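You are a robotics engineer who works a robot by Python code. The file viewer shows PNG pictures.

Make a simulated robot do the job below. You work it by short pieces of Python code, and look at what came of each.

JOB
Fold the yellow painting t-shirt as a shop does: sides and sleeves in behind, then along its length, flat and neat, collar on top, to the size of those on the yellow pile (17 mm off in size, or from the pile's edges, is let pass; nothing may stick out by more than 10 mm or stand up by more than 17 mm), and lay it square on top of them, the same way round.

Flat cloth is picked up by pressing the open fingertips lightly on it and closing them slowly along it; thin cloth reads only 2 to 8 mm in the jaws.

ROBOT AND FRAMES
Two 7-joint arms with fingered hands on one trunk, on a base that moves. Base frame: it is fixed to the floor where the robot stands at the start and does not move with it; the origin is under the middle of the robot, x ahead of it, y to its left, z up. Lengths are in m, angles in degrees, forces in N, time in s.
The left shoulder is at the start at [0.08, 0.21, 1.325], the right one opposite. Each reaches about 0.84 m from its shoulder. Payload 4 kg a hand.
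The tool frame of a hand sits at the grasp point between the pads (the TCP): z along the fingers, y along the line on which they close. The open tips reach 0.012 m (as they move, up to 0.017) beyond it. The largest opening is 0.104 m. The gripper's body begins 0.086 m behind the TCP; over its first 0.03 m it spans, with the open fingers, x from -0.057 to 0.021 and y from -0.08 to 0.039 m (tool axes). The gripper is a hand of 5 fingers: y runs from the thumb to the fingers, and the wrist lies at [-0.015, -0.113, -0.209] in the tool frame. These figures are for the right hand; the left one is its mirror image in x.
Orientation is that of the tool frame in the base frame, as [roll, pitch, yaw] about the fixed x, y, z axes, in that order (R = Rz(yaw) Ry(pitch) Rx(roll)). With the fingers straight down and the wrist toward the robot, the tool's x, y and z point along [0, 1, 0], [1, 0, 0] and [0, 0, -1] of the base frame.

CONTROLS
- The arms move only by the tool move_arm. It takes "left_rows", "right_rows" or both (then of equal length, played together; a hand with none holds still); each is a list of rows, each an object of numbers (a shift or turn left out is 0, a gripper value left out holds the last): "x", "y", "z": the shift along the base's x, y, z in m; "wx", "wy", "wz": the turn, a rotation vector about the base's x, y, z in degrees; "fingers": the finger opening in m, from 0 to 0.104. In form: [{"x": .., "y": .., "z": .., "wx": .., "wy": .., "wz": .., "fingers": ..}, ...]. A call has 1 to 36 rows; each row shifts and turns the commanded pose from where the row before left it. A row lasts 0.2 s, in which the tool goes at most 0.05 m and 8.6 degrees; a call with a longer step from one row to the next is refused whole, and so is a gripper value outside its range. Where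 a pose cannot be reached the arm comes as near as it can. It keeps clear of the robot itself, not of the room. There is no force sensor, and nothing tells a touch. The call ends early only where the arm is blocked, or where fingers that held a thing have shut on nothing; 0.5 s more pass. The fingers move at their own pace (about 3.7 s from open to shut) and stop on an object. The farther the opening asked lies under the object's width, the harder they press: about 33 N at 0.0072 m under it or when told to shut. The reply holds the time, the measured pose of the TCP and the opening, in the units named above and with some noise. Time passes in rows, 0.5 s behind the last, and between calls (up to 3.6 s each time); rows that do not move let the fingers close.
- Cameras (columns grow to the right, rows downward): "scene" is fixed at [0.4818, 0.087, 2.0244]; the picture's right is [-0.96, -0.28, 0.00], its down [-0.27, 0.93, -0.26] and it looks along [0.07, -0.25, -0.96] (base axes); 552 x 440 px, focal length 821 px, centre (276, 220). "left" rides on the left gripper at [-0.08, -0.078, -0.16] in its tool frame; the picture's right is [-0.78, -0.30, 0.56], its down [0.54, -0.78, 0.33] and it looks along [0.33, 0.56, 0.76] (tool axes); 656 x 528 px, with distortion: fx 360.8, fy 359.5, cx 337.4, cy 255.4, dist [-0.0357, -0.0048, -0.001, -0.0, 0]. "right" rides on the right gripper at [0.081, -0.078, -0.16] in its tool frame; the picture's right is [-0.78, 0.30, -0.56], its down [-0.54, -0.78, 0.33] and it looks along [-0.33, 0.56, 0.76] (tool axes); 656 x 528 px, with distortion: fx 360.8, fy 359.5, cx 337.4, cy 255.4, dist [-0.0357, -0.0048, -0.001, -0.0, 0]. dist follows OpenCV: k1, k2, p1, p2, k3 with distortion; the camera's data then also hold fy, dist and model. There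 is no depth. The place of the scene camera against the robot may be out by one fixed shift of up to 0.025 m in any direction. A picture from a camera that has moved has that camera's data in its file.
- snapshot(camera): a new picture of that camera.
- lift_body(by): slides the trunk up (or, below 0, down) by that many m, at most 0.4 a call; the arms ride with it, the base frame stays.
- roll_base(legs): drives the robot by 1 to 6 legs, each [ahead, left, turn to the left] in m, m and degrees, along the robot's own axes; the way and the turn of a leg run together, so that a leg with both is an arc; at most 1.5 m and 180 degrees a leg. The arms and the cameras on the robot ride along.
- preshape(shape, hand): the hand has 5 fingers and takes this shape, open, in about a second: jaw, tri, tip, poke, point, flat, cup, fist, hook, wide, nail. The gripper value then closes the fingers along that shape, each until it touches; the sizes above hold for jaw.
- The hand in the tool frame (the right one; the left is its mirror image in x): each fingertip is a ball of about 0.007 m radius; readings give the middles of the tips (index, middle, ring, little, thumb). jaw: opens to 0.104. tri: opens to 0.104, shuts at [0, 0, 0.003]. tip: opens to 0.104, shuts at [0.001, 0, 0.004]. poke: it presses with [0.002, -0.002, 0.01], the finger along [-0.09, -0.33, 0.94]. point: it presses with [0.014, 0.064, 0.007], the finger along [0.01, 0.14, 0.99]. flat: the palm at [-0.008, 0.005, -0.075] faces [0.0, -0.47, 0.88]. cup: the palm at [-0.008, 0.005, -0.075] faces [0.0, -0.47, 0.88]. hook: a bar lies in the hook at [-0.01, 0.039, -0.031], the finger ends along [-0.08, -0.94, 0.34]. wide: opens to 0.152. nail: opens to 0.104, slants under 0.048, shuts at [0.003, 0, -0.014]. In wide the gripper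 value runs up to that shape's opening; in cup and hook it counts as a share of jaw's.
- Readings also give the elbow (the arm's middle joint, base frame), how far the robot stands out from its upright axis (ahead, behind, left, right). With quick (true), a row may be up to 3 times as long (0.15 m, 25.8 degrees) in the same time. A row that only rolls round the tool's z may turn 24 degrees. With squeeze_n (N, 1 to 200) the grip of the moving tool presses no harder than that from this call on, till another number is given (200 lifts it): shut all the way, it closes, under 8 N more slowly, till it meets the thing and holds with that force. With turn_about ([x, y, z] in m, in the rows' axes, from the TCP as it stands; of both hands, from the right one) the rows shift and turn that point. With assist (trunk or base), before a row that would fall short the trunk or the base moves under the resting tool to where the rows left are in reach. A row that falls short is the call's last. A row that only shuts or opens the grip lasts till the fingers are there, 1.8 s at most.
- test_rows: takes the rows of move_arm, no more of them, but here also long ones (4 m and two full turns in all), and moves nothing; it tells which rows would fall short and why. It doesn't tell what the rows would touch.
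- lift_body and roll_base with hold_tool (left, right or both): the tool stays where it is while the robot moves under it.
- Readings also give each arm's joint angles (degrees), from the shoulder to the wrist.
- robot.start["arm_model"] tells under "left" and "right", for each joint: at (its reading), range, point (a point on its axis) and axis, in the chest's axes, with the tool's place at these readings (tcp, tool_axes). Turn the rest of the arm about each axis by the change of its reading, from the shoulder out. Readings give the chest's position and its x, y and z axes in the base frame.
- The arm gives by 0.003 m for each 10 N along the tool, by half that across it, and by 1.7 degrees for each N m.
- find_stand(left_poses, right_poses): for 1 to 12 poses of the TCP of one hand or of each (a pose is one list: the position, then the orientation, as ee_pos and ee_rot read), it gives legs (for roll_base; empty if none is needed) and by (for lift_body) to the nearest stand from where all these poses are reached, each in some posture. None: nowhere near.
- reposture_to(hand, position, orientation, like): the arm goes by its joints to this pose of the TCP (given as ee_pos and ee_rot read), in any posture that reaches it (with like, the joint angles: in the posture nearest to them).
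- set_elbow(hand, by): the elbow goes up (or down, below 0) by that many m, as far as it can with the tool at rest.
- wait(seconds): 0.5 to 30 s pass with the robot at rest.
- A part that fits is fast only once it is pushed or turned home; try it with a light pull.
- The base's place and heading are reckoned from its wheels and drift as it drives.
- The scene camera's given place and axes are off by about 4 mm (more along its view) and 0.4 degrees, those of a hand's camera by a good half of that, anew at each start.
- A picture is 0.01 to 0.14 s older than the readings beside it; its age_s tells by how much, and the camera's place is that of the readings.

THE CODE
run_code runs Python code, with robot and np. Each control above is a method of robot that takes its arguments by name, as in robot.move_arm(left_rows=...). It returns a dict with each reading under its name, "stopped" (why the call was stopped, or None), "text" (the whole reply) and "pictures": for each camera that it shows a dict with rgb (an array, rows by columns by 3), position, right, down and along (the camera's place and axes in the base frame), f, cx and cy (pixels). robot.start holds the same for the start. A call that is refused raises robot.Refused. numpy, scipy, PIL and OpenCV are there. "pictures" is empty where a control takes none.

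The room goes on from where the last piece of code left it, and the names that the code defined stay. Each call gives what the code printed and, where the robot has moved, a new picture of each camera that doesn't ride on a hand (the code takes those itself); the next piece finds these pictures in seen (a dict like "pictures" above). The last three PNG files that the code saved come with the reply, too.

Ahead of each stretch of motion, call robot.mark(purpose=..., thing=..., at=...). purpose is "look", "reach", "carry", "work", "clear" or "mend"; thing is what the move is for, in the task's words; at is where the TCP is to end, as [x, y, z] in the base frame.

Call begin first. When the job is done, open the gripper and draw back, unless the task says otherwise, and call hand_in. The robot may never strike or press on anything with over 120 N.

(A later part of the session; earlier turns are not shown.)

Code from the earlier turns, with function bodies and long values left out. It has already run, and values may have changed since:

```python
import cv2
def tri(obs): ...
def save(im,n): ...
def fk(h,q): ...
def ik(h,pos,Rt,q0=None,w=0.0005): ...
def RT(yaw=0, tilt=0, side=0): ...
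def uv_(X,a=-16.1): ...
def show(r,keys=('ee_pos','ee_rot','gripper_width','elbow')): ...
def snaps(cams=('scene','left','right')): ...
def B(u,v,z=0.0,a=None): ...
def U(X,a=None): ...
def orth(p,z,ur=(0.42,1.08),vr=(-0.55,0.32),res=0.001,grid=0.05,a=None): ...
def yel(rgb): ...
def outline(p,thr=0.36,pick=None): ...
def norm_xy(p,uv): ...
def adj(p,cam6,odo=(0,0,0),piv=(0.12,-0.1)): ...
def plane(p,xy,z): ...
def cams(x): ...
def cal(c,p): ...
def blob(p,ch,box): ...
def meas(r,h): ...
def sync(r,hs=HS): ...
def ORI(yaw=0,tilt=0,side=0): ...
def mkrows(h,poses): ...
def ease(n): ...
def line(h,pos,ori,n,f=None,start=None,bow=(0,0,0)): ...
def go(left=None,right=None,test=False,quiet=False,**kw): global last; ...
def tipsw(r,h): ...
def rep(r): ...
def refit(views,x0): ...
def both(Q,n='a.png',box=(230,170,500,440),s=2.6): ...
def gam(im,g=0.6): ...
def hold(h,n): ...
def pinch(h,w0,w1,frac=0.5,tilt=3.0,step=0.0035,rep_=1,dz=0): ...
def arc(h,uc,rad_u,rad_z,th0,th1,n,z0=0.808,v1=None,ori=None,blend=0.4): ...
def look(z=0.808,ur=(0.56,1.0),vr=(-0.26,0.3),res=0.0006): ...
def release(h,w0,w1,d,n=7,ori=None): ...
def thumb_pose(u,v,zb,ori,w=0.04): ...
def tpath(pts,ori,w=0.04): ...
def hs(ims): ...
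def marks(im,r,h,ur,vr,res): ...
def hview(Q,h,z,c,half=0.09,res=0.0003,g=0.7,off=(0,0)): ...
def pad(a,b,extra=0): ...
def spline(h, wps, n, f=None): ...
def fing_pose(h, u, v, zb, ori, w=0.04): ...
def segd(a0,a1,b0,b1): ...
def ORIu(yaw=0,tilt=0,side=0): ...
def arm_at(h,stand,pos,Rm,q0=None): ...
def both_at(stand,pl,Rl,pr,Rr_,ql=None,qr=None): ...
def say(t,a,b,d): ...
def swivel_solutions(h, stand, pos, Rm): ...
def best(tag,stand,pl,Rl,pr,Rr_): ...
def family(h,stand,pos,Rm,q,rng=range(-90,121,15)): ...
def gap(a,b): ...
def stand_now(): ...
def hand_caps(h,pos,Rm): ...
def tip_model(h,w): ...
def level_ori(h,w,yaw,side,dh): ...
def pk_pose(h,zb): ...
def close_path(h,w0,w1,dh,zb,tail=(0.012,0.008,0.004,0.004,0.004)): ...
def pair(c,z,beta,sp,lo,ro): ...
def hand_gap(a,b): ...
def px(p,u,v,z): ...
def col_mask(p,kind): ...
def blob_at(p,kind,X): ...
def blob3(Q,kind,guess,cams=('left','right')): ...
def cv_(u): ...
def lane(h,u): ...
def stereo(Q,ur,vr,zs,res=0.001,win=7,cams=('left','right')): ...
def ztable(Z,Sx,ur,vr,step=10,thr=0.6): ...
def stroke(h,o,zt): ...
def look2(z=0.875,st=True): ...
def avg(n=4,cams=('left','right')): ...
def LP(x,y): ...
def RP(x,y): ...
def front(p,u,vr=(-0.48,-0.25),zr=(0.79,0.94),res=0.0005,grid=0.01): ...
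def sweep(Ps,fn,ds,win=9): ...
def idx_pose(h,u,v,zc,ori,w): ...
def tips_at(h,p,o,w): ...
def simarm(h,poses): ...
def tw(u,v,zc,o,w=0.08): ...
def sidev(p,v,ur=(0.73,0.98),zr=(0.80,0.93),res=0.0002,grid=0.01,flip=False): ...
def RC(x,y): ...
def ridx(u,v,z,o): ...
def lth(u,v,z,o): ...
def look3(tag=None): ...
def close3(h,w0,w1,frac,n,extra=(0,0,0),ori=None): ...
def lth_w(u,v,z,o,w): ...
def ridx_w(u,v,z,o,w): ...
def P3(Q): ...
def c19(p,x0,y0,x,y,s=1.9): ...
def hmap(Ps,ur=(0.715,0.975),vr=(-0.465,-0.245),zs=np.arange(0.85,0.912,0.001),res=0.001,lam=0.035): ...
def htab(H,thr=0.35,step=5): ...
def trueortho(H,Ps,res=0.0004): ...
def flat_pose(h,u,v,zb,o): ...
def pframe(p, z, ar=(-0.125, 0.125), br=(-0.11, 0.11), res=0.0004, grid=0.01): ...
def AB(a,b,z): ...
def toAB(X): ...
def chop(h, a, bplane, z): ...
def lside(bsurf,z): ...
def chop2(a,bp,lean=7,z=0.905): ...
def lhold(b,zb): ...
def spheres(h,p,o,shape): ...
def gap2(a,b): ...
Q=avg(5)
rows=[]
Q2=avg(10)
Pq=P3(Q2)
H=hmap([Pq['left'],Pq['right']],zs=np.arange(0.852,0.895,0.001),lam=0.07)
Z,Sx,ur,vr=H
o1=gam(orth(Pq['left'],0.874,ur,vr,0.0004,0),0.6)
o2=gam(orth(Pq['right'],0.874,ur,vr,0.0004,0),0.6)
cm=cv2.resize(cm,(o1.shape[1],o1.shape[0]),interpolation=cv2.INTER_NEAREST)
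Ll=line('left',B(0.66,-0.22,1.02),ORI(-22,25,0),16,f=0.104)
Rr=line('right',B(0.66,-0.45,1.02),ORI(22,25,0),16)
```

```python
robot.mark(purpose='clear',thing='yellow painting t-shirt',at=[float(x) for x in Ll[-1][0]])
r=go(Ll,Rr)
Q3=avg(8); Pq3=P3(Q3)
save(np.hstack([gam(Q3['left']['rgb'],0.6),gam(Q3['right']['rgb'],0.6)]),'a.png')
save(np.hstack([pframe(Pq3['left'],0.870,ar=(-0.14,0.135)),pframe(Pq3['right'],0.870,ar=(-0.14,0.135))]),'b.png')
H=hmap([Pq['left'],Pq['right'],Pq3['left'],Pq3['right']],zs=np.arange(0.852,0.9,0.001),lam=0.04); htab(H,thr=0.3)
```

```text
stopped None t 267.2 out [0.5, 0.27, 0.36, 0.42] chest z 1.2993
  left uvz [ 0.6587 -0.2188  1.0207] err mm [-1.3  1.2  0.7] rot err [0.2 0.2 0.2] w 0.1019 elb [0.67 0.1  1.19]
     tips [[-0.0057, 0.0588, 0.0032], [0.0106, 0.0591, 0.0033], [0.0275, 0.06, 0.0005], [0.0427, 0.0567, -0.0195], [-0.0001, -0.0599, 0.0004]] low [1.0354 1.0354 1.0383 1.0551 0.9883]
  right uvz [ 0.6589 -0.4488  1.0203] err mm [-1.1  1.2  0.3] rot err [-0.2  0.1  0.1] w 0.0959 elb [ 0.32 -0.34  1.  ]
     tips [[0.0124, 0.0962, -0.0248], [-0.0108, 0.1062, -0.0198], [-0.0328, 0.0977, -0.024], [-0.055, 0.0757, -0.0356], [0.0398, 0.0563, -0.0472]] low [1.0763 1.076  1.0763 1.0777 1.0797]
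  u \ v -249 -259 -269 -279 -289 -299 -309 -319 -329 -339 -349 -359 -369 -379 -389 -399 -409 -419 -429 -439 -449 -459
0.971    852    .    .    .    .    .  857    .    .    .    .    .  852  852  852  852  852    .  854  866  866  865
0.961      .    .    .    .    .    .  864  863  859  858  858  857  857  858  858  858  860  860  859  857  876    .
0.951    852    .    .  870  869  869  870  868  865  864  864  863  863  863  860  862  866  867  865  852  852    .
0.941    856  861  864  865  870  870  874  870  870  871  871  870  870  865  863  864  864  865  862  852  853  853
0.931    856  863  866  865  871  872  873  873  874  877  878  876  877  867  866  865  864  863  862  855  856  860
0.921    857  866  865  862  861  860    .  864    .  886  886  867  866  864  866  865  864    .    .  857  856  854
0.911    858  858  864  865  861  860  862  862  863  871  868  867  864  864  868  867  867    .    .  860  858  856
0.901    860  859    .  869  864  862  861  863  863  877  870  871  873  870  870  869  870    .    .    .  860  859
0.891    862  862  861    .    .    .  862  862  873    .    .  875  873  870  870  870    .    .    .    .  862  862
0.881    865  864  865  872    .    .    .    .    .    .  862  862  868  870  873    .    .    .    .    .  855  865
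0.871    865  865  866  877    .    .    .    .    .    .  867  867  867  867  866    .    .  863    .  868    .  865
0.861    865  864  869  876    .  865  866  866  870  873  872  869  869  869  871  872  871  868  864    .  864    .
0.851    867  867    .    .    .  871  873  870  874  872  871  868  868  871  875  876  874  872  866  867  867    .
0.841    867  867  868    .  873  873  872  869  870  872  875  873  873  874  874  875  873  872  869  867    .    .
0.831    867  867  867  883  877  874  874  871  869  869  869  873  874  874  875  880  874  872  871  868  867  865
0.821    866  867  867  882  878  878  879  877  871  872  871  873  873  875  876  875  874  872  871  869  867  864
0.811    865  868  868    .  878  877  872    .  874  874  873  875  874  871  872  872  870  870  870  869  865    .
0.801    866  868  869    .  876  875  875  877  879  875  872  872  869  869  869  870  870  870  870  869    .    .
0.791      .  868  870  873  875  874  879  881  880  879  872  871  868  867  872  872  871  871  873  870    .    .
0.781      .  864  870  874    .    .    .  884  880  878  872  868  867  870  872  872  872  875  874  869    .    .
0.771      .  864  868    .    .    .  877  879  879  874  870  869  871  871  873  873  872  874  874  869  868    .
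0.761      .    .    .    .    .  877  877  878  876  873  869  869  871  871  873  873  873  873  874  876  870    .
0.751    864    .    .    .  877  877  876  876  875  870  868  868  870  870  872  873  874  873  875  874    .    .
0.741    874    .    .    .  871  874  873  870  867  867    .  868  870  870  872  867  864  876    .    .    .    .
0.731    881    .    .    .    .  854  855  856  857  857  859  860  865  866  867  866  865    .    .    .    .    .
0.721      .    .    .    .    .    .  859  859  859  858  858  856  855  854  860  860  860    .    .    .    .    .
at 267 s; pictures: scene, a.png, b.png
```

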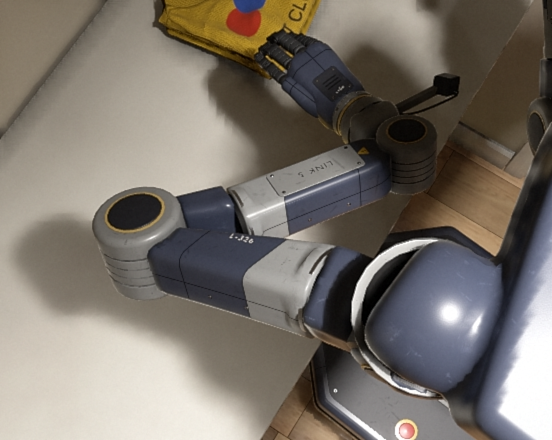

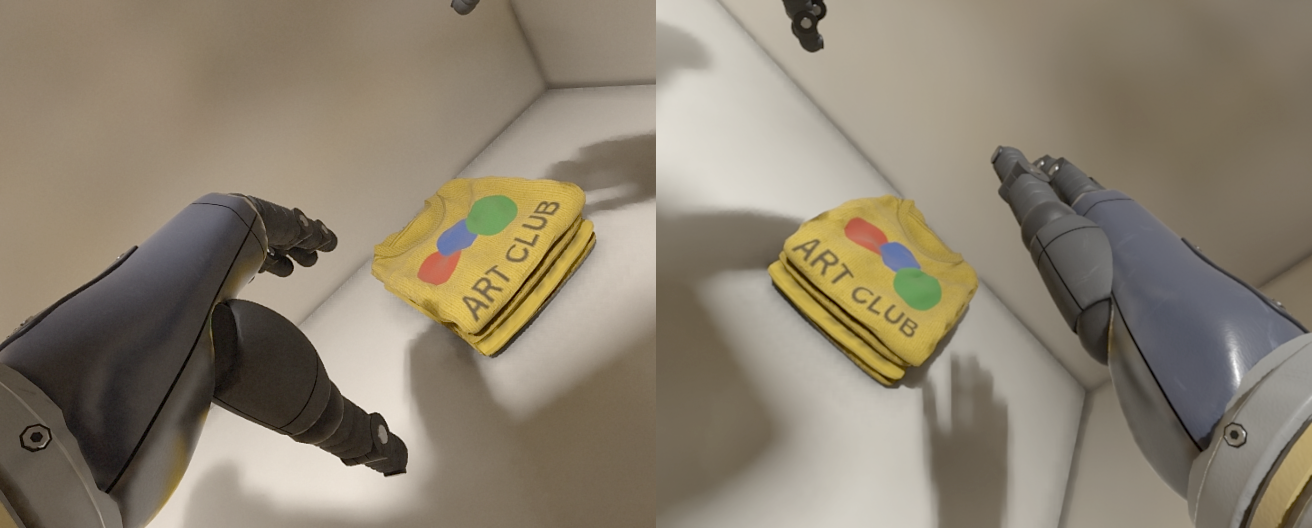

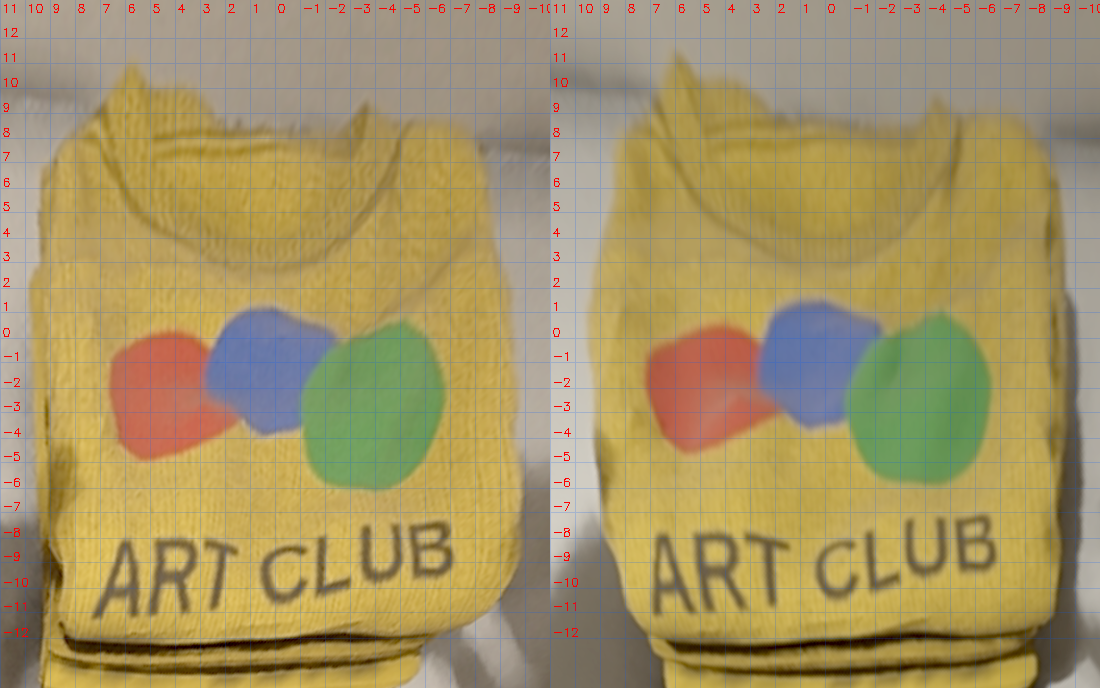

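```python
for h in Pq3: print(h,toAB(Pq3[h]['position']))
save(np.hstack([cv2.resize(gam(Q3['left']['rgb'],0.7)[160:370,360:610],None,fx=3.4,fy=3.4,interpolation=cv2.INTER_CUBIC),cv2.resize(gam(Q3['right']['rgb'],0.7)[185:395,100:350],None,fx=3.4,fy=3.4,interpolation=cv2.INTER_CUBIC)]),'a.png')
V=[Pq['left'],Pq['right'],Pq3['left'],Pq3['right']]
save(np.hstack([pframe(p,z,br=(0.065,0.115),res=0.0003) for z in (0.868,0.858) for p in V]),'b.png')
save(np.hstack([pframe(p,z,br=(-0.115,-0.065),res=0.0003) for z in (0.868,0.858) for p in V]),'c.png')
```

```text
left [-0.33225277  0.13221669  1.13201346]
right [-0.35332792 -0.0501087   1.13323839]
at 267 s; pictures: a.png, b.png, c.png
```

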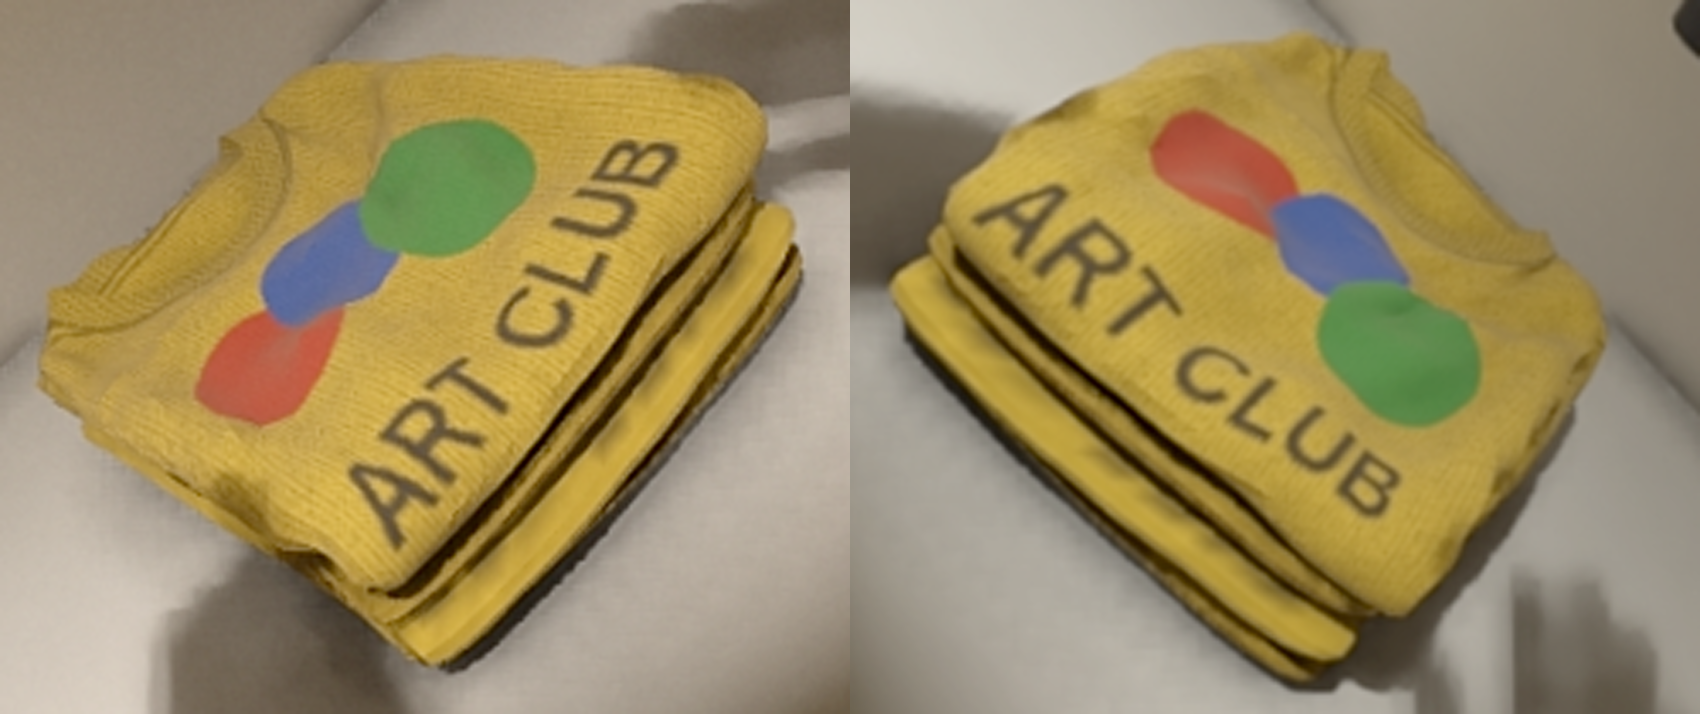

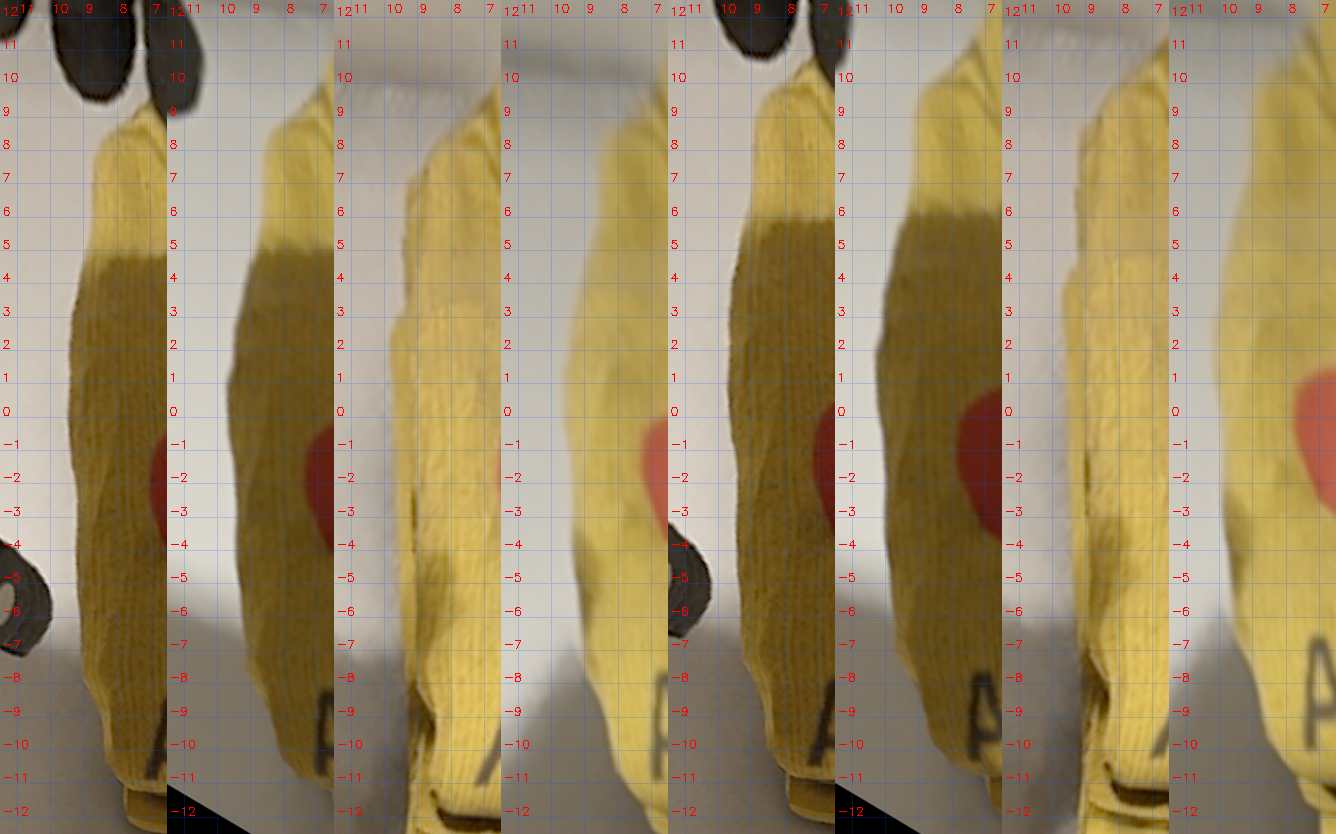

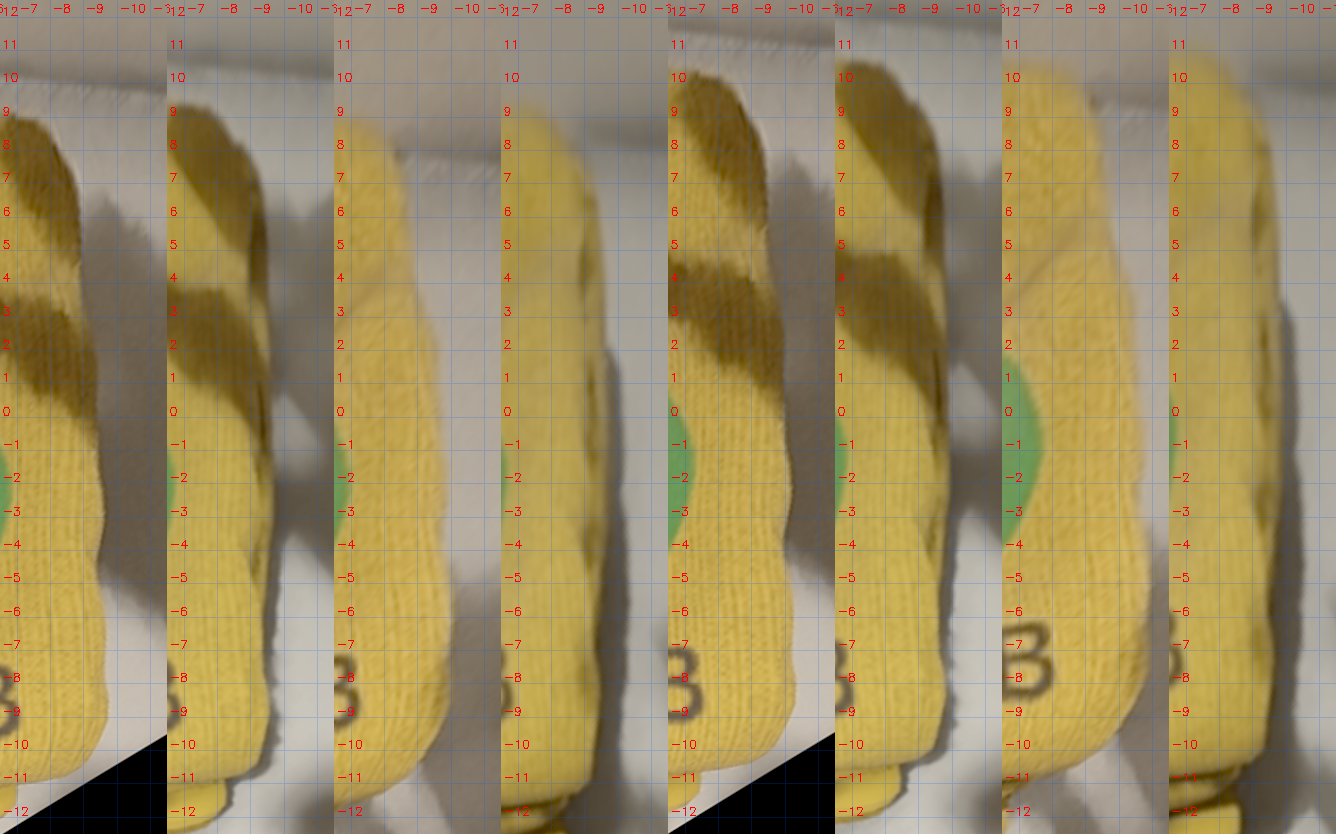

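Request:
hand_in()

```text
Handed in.
```

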